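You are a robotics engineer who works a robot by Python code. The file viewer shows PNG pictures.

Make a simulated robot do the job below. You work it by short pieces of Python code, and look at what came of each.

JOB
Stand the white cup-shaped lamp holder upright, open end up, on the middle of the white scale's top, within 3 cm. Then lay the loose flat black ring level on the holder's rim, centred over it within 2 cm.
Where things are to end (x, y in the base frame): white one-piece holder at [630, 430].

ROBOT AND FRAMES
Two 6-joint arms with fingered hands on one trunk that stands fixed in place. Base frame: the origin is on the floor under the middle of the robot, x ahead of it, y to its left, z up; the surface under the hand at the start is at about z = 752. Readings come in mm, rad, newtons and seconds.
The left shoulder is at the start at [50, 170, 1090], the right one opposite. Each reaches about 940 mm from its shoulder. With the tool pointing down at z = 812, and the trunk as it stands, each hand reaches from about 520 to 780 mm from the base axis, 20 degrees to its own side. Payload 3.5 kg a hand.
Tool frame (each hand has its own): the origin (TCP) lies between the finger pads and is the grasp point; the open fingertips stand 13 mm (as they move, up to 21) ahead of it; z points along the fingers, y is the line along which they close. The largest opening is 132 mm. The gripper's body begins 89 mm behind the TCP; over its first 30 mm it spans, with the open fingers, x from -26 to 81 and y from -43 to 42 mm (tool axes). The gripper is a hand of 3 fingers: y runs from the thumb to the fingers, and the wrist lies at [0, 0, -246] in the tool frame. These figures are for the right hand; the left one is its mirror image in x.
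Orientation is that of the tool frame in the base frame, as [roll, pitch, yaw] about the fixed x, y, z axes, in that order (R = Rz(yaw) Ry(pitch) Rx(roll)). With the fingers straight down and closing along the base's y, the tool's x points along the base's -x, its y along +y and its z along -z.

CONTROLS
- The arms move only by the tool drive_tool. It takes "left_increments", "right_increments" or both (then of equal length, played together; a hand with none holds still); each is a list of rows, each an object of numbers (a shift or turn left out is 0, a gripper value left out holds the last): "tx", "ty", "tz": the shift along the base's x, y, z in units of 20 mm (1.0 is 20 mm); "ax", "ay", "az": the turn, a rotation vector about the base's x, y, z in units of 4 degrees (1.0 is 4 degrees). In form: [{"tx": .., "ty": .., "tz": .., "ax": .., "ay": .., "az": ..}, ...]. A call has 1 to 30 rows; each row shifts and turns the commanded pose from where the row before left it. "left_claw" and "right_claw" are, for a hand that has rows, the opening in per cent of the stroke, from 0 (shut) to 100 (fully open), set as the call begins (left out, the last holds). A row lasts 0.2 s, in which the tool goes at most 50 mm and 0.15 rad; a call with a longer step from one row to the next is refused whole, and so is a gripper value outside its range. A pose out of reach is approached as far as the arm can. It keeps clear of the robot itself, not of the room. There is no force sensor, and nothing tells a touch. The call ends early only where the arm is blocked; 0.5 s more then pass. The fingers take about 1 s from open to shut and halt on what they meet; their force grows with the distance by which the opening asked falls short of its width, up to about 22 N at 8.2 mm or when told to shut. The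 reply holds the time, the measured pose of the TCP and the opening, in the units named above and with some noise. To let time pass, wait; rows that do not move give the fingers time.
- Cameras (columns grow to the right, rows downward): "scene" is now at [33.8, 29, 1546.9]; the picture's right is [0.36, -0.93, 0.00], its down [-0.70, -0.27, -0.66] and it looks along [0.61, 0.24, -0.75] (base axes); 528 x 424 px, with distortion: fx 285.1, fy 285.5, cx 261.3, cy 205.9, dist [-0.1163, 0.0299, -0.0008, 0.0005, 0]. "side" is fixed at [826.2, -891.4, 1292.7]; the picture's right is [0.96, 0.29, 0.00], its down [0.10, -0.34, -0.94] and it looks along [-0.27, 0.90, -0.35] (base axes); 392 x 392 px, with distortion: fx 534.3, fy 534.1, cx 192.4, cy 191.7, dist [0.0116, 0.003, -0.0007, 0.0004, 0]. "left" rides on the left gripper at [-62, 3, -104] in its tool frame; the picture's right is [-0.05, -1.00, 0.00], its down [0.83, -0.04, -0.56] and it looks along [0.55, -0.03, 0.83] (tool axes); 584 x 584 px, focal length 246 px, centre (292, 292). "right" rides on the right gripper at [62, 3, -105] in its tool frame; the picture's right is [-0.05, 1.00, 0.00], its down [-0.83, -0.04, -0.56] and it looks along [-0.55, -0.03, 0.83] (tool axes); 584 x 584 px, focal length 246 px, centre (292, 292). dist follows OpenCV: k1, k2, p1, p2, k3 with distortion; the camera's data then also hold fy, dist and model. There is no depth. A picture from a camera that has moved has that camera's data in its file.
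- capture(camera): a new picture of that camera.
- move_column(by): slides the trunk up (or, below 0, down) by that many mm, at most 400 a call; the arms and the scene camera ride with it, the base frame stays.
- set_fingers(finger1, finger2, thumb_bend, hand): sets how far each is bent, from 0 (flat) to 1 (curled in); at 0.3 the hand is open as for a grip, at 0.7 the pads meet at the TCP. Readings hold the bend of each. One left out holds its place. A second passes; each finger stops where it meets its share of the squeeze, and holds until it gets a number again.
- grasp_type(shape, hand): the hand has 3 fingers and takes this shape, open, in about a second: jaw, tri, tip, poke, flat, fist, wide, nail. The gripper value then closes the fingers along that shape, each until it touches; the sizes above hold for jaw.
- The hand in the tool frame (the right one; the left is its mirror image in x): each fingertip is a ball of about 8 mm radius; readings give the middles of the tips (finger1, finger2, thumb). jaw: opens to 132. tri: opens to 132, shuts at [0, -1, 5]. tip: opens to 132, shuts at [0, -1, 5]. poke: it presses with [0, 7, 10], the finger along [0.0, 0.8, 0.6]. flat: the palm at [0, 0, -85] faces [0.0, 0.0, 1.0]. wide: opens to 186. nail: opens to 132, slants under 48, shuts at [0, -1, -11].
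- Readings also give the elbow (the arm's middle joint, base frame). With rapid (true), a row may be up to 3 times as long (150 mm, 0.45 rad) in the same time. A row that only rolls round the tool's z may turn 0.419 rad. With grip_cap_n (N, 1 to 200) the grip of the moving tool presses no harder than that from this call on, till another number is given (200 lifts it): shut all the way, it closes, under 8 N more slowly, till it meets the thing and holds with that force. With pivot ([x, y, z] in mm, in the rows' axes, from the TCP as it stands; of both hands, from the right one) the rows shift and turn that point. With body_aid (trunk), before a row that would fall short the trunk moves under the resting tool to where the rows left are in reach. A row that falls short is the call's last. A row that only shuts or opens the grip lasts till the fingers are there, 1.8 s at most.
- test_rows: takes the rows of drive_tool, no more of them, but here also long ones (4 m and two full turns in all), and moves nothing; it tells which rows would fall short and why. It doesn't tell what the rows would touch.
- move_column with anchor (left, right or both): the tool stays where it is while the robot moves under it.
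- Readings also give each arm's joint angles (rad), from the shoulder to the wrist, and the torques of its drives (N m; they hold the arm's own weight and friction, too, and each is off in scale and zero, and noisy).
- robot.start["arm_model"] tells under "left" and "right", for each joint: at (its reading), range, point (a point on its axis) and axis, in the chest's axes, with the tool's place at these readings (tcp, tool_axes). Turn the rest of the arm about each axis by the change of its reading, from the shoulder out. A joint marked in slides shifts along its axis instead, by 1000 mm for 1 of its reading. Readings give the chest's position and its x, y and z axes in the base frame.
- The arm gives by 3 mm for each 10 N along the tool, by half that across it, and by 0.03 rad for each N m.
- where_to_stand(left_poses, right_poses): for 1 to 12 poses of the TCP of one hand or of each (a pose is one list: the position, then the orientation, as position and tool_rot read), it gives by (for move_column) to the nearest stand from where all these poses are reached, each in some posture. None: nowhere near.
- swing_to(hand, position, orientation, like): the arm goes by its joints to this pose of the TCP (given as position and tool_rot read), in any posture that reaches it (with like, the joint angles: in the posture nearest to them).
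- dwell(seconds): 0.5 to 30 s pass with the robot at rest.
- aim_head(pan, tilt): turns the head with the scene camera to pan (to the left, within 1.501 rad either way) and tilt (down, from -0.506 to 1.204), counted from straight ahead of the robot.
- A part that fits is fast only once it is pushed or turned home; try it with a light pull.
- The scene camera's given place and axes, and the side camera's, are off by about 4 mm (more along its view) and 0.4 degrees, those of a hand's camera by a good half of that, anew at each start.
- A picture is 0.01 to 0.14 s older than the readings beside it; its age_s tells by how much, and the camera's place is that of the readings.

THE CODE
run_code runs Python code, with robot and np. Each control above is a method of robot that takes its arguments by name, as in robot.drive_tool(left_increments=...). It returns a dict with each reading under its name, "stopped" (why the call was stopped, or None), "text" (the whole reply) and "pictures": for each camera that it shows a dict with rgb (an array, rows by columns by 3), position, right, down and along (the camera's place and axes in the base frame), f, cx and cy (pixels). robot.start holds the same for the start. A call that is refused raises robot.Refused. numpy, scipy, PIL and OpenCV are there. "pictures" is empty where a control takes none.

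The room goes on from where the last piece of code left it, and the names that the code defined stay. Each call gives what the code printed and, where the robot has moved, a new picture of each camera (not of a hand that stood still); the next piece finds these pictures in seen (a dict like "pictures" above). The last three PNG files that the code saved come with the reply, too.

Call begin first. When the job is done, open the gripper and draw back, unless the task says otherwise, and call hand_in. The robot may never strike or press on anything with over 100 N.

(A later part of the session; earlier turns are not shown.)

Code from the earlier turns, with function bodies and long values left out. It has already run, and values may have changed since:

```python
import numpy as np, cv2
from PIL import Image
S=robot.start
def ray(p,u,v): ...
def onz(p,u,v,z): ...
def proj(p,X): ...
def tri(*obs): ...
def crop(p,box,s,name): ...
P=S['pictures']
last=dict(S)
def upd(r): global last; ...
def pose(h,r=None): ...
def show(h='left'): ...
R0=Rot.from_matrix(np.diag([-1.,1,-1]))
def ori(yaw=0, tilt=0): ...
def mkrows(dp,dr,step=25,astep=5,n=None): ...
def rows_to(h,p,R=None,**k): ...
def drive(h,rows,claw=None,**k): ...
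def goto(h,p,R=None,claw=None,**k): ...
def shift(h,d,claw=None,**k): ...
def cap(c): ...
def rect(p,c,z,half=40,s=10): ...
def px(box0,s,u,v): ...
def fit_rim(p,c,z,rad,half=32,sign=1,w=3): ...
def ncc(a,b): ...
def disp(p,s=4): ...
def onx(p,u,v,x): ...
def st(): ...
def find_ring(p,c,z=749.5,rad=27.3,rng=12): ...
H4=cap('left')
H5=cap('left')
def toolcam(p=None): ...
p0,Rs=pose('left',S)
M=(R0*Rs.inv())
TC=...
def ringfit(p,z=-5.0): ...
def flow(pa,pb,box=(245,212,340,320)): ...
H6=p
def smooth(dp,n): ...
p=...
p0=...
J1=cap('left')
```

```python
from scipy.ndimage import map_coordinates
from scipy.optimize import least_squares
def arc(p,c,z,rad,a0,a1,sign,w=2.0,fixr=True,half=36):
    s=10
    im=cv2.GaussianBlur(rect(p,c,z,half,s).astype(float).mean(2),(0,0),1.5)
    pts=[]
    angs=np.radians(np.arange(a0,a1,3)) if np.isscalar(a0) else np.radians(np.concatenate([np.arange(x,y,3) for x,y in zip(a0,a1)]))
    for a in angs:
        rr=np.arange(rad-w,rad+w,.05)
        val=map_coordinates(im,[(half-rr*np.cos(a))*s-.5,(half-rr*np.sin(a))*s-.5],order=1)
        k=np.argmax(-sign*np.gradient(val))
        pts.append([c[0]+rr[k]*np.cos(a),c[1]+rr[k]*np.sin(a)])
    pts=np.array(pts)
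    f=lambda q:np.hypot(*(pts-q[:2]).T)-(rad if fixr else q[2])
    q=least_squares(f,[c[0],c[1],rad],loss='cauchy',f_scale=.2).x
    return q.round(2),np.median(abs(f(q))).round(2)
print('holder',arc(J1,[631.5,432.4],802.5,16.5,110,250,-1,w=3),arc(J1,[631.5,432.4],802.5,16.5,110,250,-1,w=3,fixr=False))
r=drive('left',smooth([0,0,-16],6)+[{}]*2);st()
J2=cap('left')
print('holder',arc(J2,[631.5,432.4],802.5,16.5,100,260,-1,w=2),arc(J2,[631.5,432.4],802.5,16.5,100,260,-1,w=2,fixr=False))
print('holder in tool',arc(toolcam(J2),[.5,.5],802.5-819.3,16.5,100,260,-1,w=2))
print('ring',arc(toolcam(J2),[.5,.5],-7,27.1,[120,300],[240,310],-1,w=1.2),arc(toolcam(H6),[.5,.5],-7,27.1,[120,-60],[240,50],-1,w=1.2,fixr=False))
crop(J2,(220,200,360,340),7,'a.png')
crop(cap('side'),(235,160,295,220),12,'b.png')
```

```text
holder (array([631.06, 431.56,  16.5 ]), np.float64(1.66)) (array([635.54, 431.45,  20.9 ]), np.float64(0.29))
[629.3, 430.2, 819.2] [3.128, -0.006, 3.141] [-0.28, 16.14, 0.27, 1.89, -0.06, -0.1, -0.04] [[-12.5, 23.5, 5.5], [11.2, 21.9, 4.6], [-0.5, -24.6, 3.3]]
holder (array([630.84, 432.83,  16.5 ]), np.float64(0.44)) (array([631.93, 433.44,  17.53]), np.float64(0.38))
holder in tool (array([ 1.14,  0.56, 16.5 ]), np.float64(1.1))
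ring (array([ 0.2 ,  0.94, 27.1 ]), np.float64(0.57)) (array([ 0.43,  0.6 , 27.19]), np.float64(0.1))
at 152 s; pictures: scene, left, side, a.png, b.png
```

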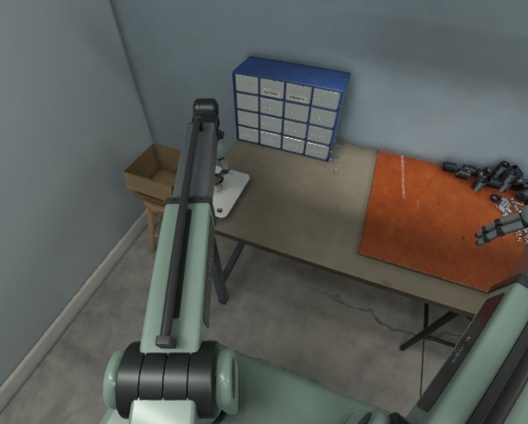

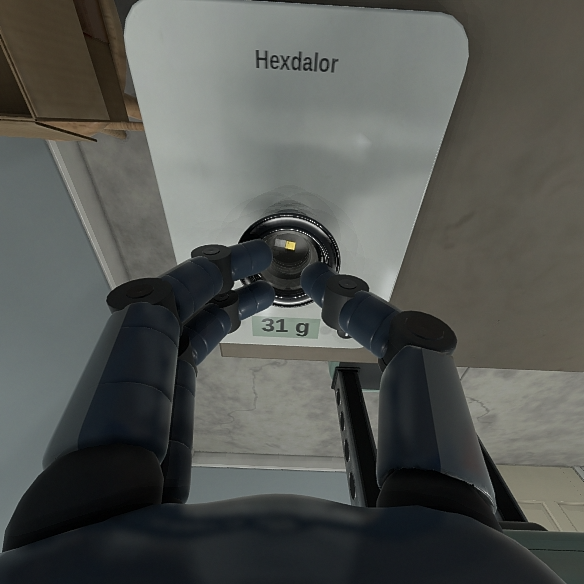

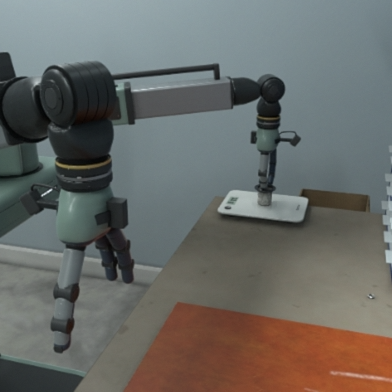

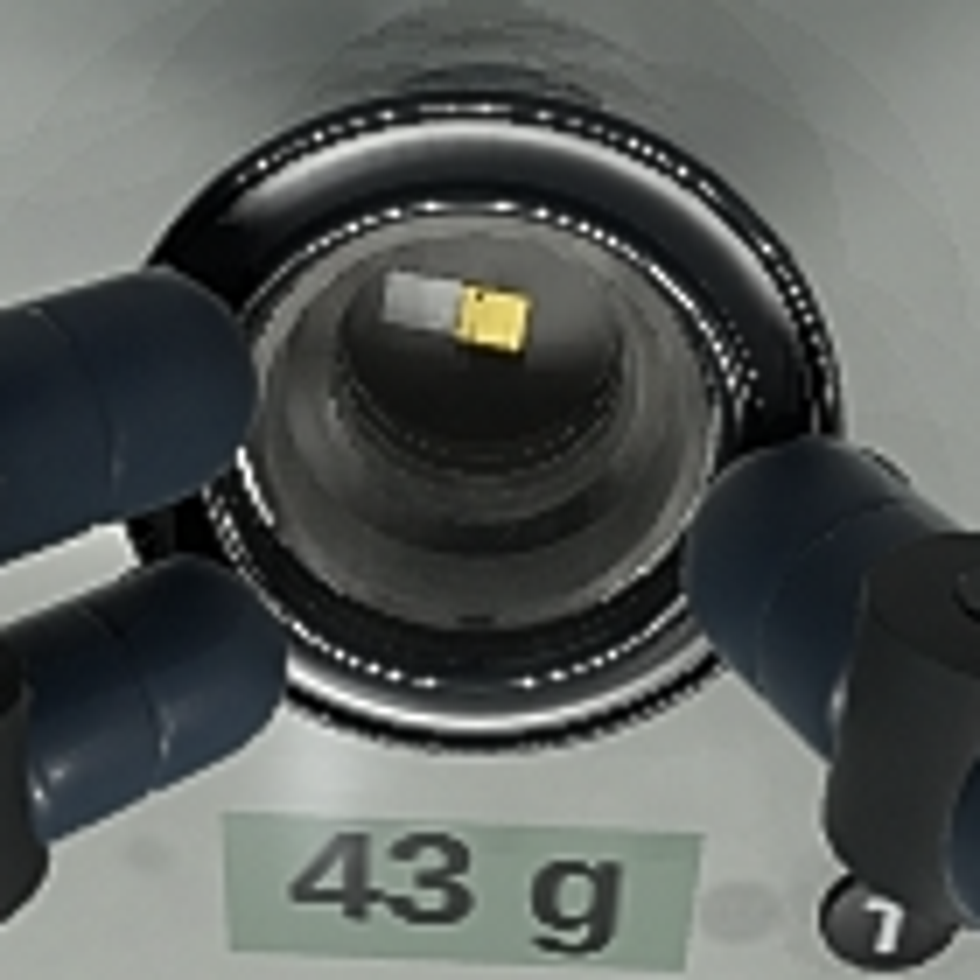

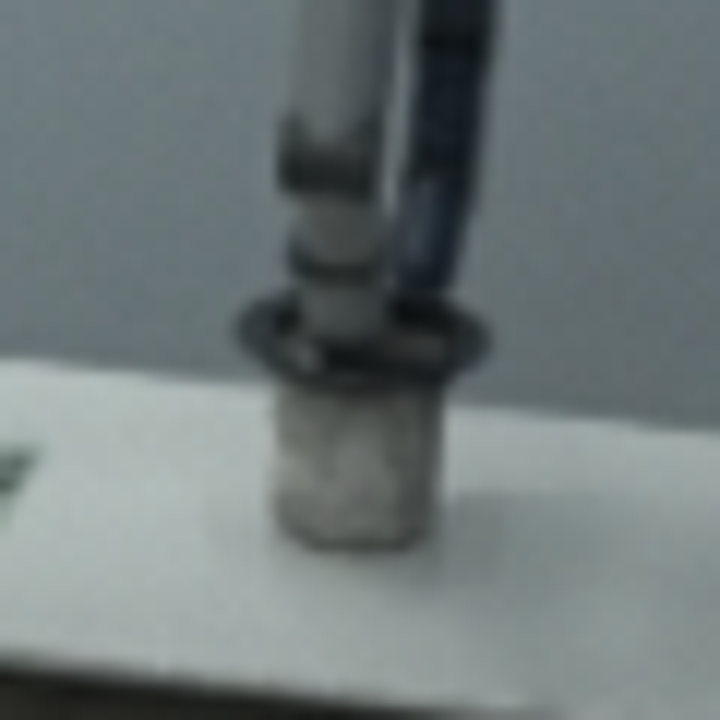

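```python
r=drive('left',mkrows([0,0,24],[0,0,0],n=4));st()
r=drive('left',[{}]*5,claw=70,grip_cap_n=20)
K1=cap('left')
crop(K1,(220,180,360,340),6,'a.png')
r=shift('left',[-60,0,0],step=12);r=drive('left',[{}]*2)
K2=cap('left')
Image.fromarray(rect(K2,[631.3,432.4],806,36,11)).save('b.png')
sd=np.mean([cap('side')['rgb'].astype(float) for _ in range(6)],0)
crop({'rgb':sd},(235,165,295,220),14,'c.png')
```

```text
[629.6, 430.0, 842.5] [3.128, -0.006, 3.141] [-0.62, 16.5, -0.16, 3.14, -0.1, -0.14, 0.0] [[-12.6, 5.9, 4.1], [11.6, 4.1, 5.2], [-0.4, -5.0, 4.0]]
at 157 s; pictures: scene, left, side, a.png, b.png, c.png
```

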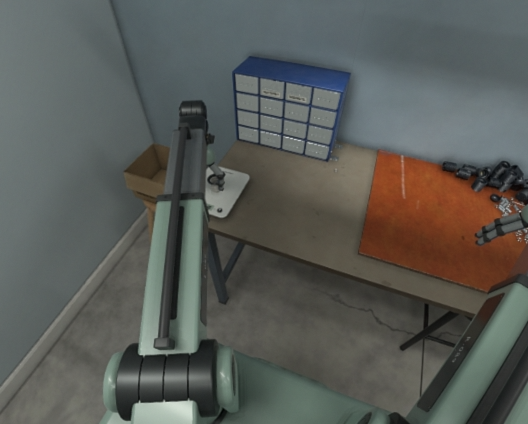

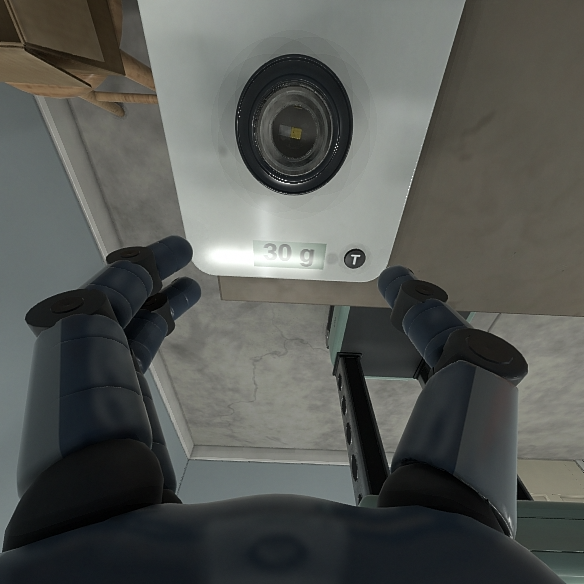

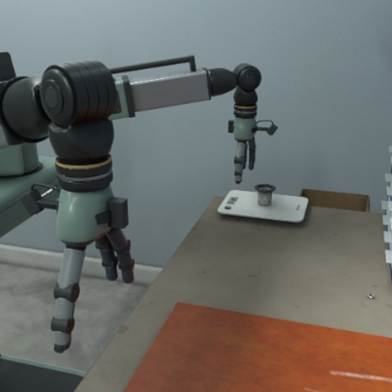

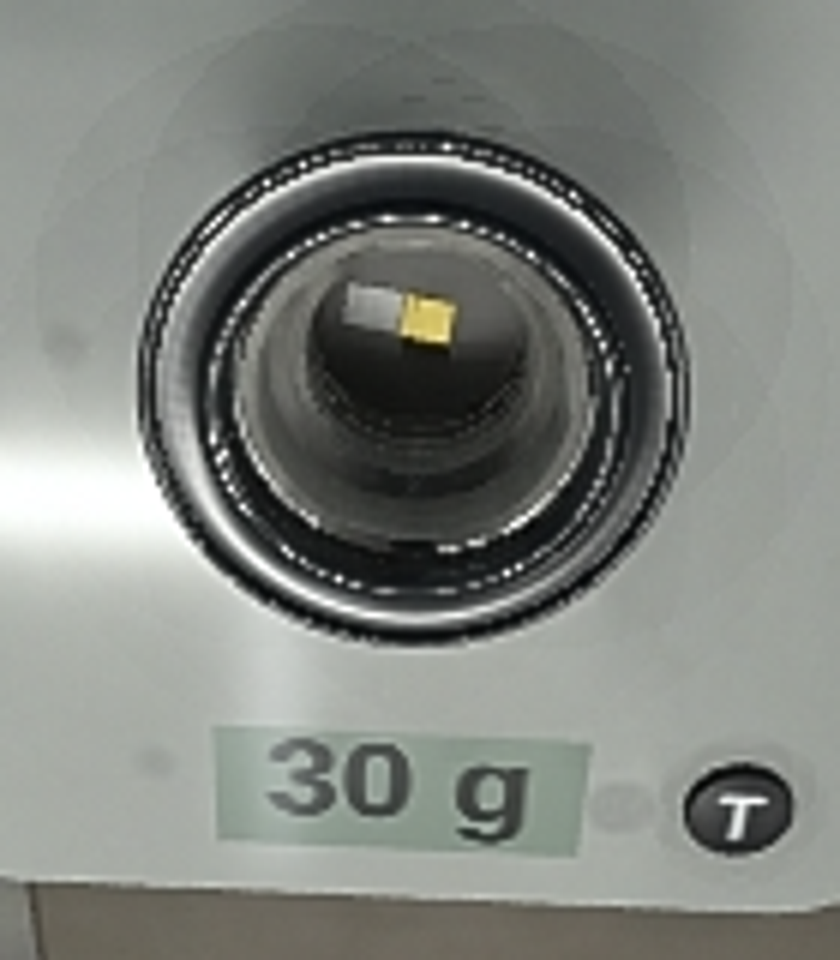

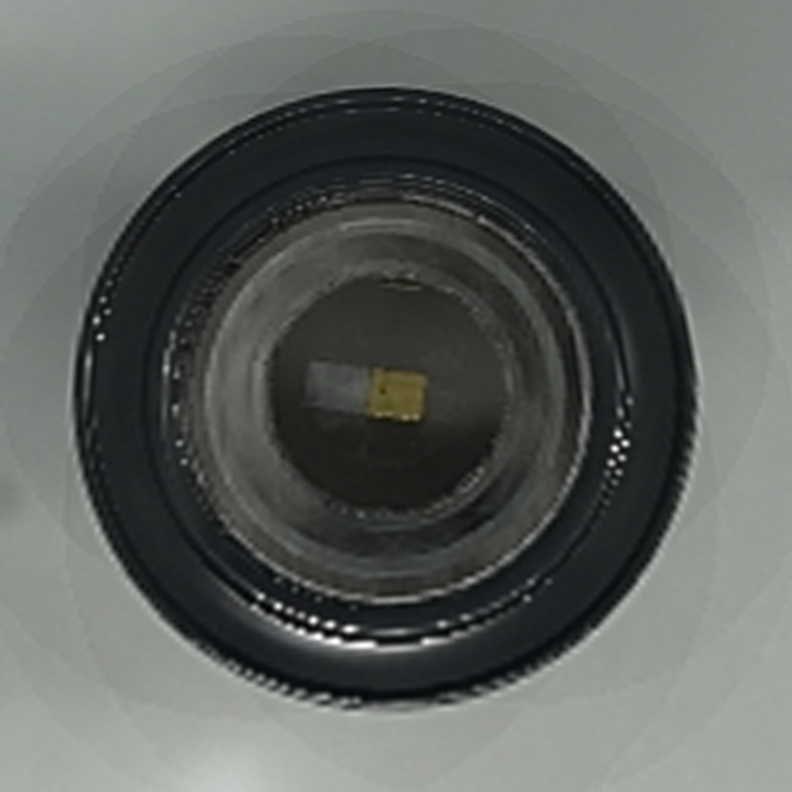

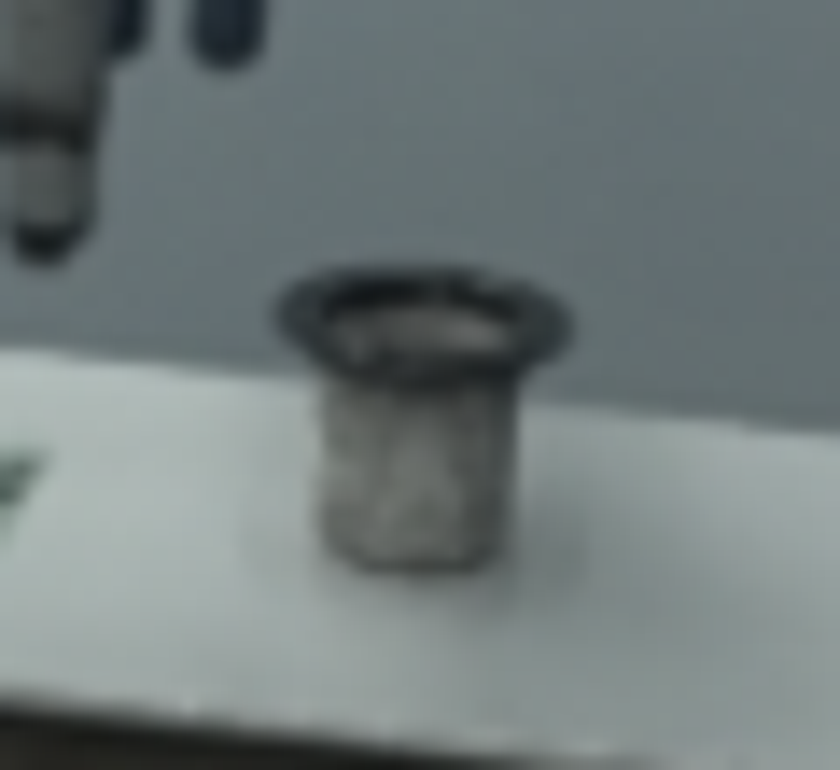

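```python
r=shift('left',[0,0,25],step=12)
r=goto('left',[590,330,868],step=20);r=drive('left',[{}]*2)
K3=cap('left')
r=goto('left',[500,400,850],ori(0,45),step=15);r=drive('left',[{}]*3)
K4=cap('left')
def edge_pts(p,c,z,rad,w=3,half=36):
    s=10
    im=cv2.GaussianBlur(rect(p,c,z,half,s).astype(float).mean(2),(0,0),2)
    out=[]
    for a in np.radians(np.arange(0,360,4)):
        rr=np.arange(rad-w,rad+w,.05)
        val=map_coordinates(im,[(half-rr*np.cos(a))*s-.5,(half-rr*np.sin(a))*s-.5],order=1)
        bg=val[-8:].mean();k=np.where(val<0.6*bg)[0]
        if len(k) and bg>70: out.append([c[0]+rr[k[-1]]*np.cos(a),c[1]+rr[k[-1]]*np.sin(a),z])
    return np.array(out)
views=[K1,K2,K3,K4]
EP=[edge_pts(p,[631.5,432.7],808,27.2,w=4) for p in views]
def res(q):
    n=np.array([q[4],q[5],1.]);n/=np.linalg.norm(n);o=[]
    for i,(p,E) in enumerate(zip(views,EP)):
        c=q[:3]+np.r_[q[6+2*i:8+2*i],0]
        O=p['position'];D=E-O;t=((c-O)@n)/(D@n);X=O+D*t[:,None]
        o.append(np.linalg.norm(X-c,axis=1)-q[3])
    return np.concatenate(o+[q[6:]*.5])
sol=least_squares(res,np.r_[631.5,432.7,808,27.2,0,0,np.zeros(8)],loss='cauchy',f_scale=.3)
print([len(e) for e in EP],sol.x.round(2),'tilt deg',np.degrees(sol.x[4:6]).round(1))
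for p,nm in ((K3,'a.png'),(K4,'b.png')):
    uv=proj(p,[631,432,795])[0].astype(int);crop(p,(uv[0]-80,uv[1]-80,uv[0]+80,uv[1]+80),5,nm)
```

```text
[90, 90, 90, 87] [ 6.3037e+02  4.3242e+02  8.0555e+02  2.8320e+01  0.0000e+00 -1.0000e-02
  2.1000e-01 -2.8000e-01  7.1000e-01  9.0000e-01 -5.2000e-01 -8.0000e-02
 -2.1000e-01  3.0000e-02] tilt deg [ 0.2 -0.8]
at 163 s; pictures: scene, left, side, a.png, b.png
```

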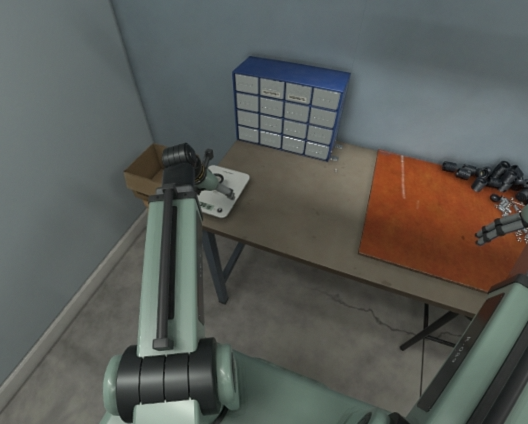

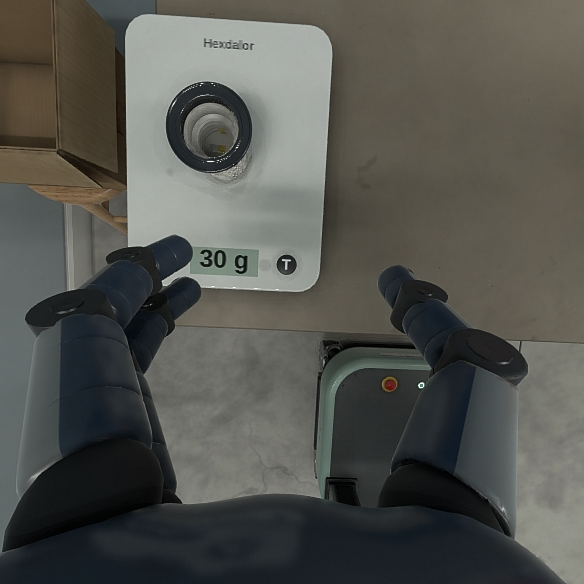

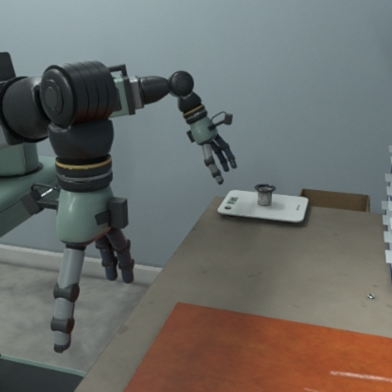

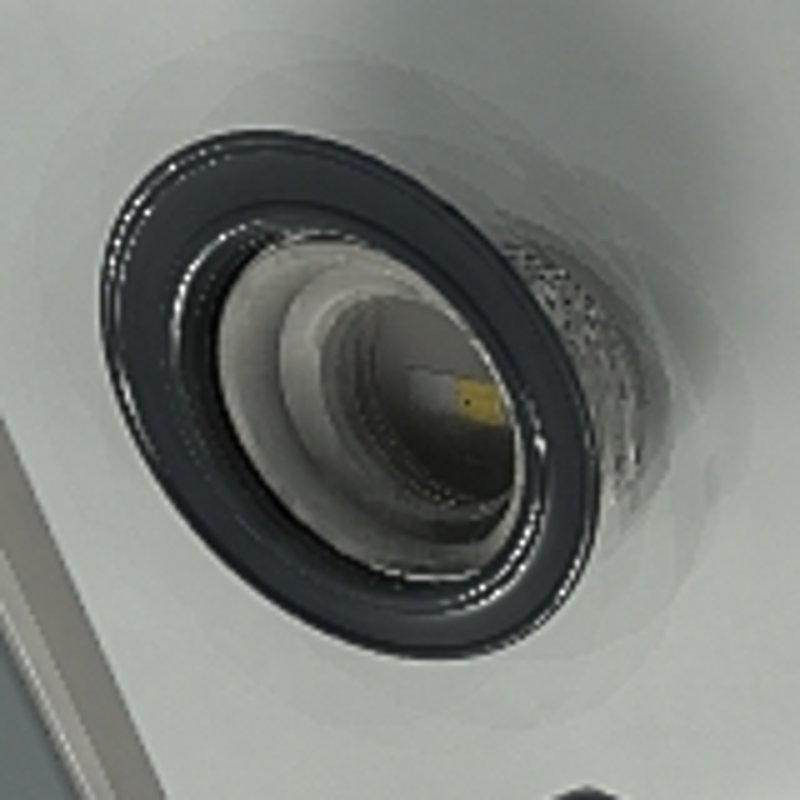

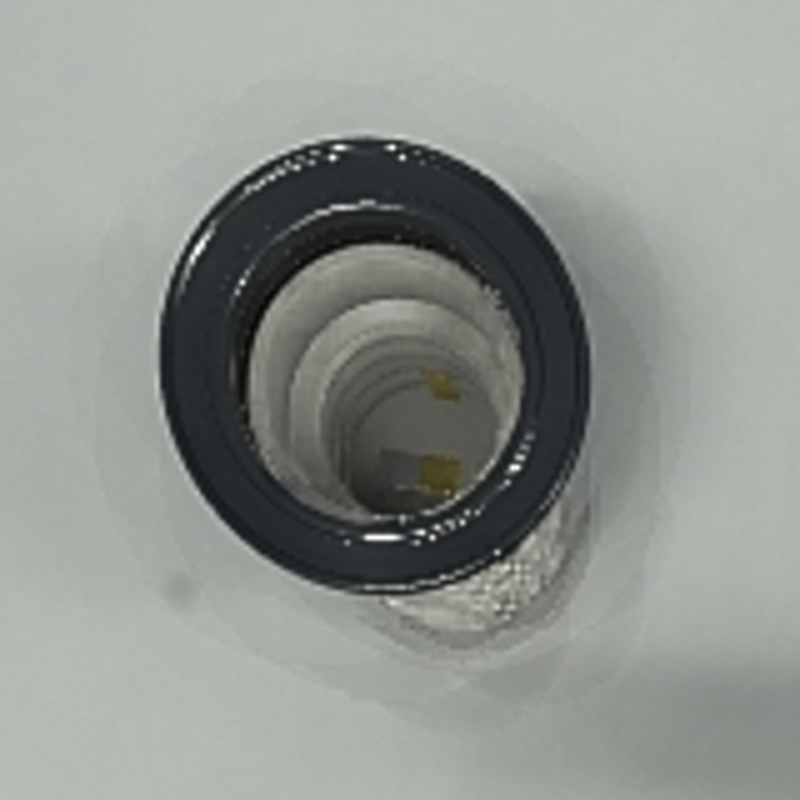

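```python
r=goto('left',[520,330,980],ori(0,20),claw=100,step=20)
r=upd(robot.dwell(seconds=6))
L1=cap('left');show()
uv=proj(L1,[631,432,790])[0].astype(int);crop(L1,(max(0,uv[0]-100),max(0,uv[1]-80),uv[0]+100,uv[1]+120),4,'a.png')
sd2=np.mean([cap('side')['rgb'].astype(float) for _ in range(4)],0)
crop({'rgb':sd2},(210,165,320,235),8,'b.png')
```

```text
{'left_position': [520.5, 332.2, 981.0], 'left_tool_rot': [-3.138, 0.351, -3.138], 'left_gripper_width': 131.0, 'left_shape': 'jaw', 'left_bend': [0.3, 0.3, 0.3], 'left_fingertips': [[-12.1, 73.9, 5.1], [11.9, 73.8, 5.3], [-0.3, -75.1, 4.0]], 'left_joint angles': [0.4, 2.014, 0.0, 0.044, 0.136, -1.689, 1.213], 'left_elbow': [351.1, 295.5, 1169.5]} 171.0
at 171 s; pictures: scene, left, side, a.png, b.png
```

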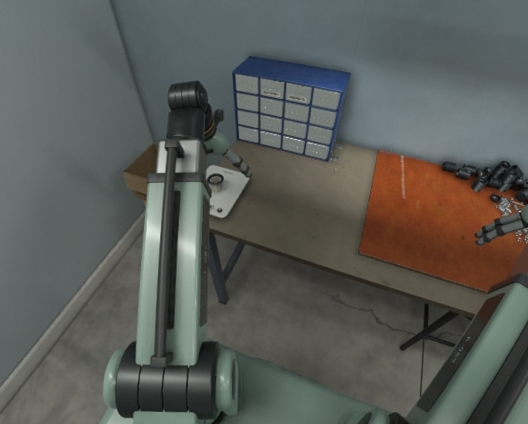

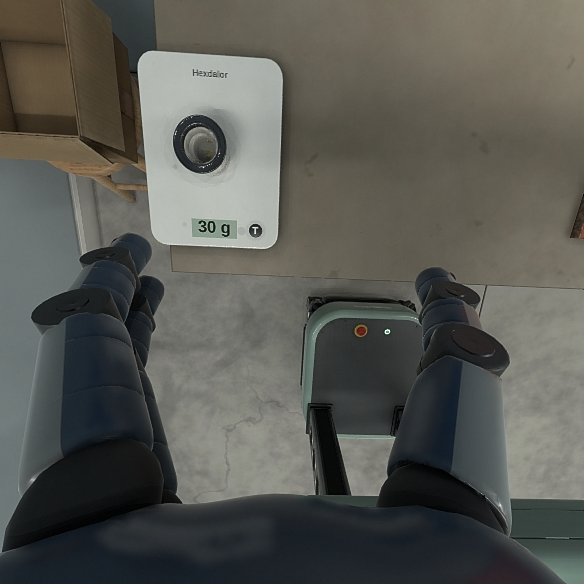

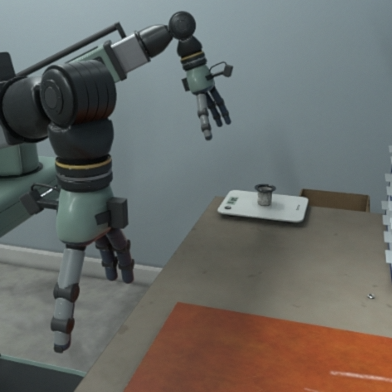

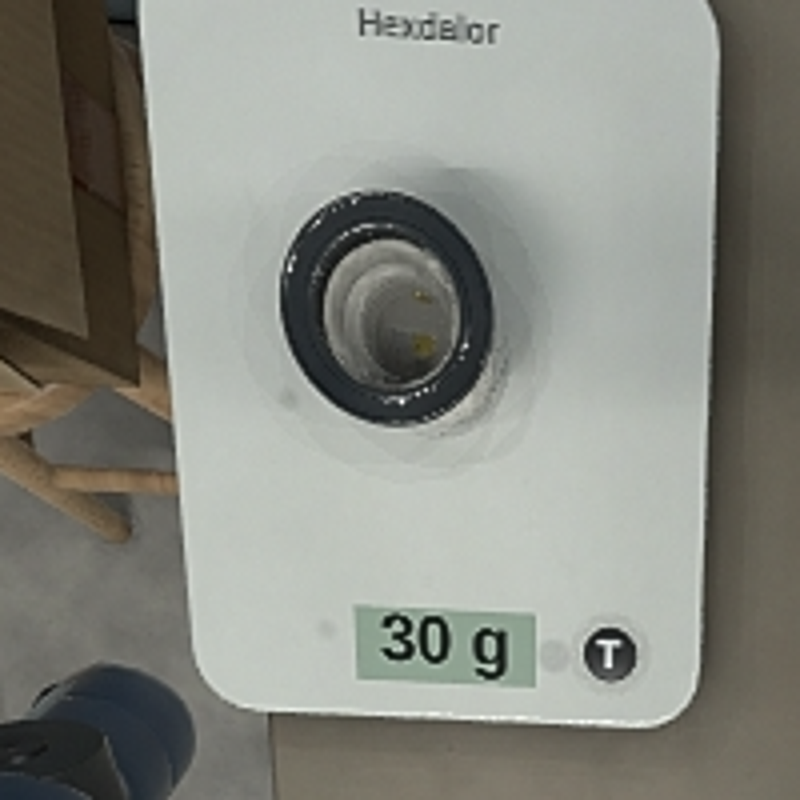

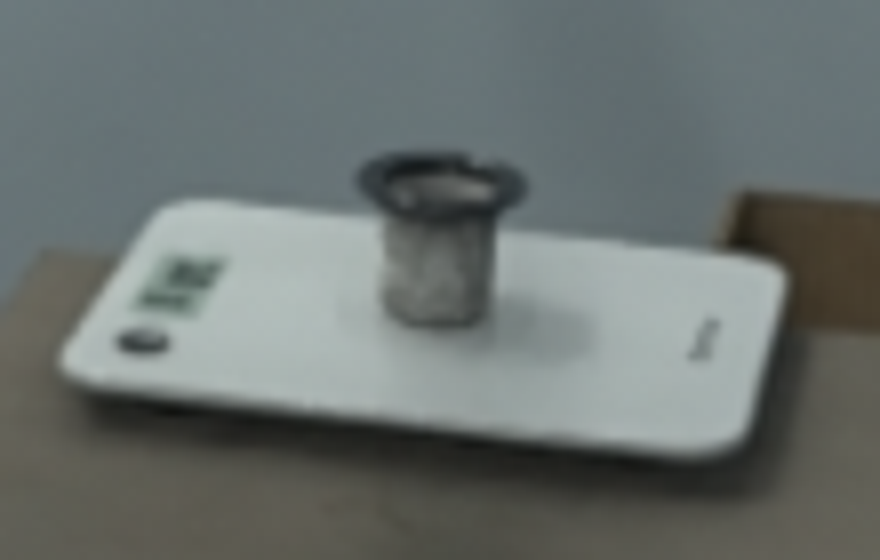

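Request:
hand_in()

```text
Handed in.
```

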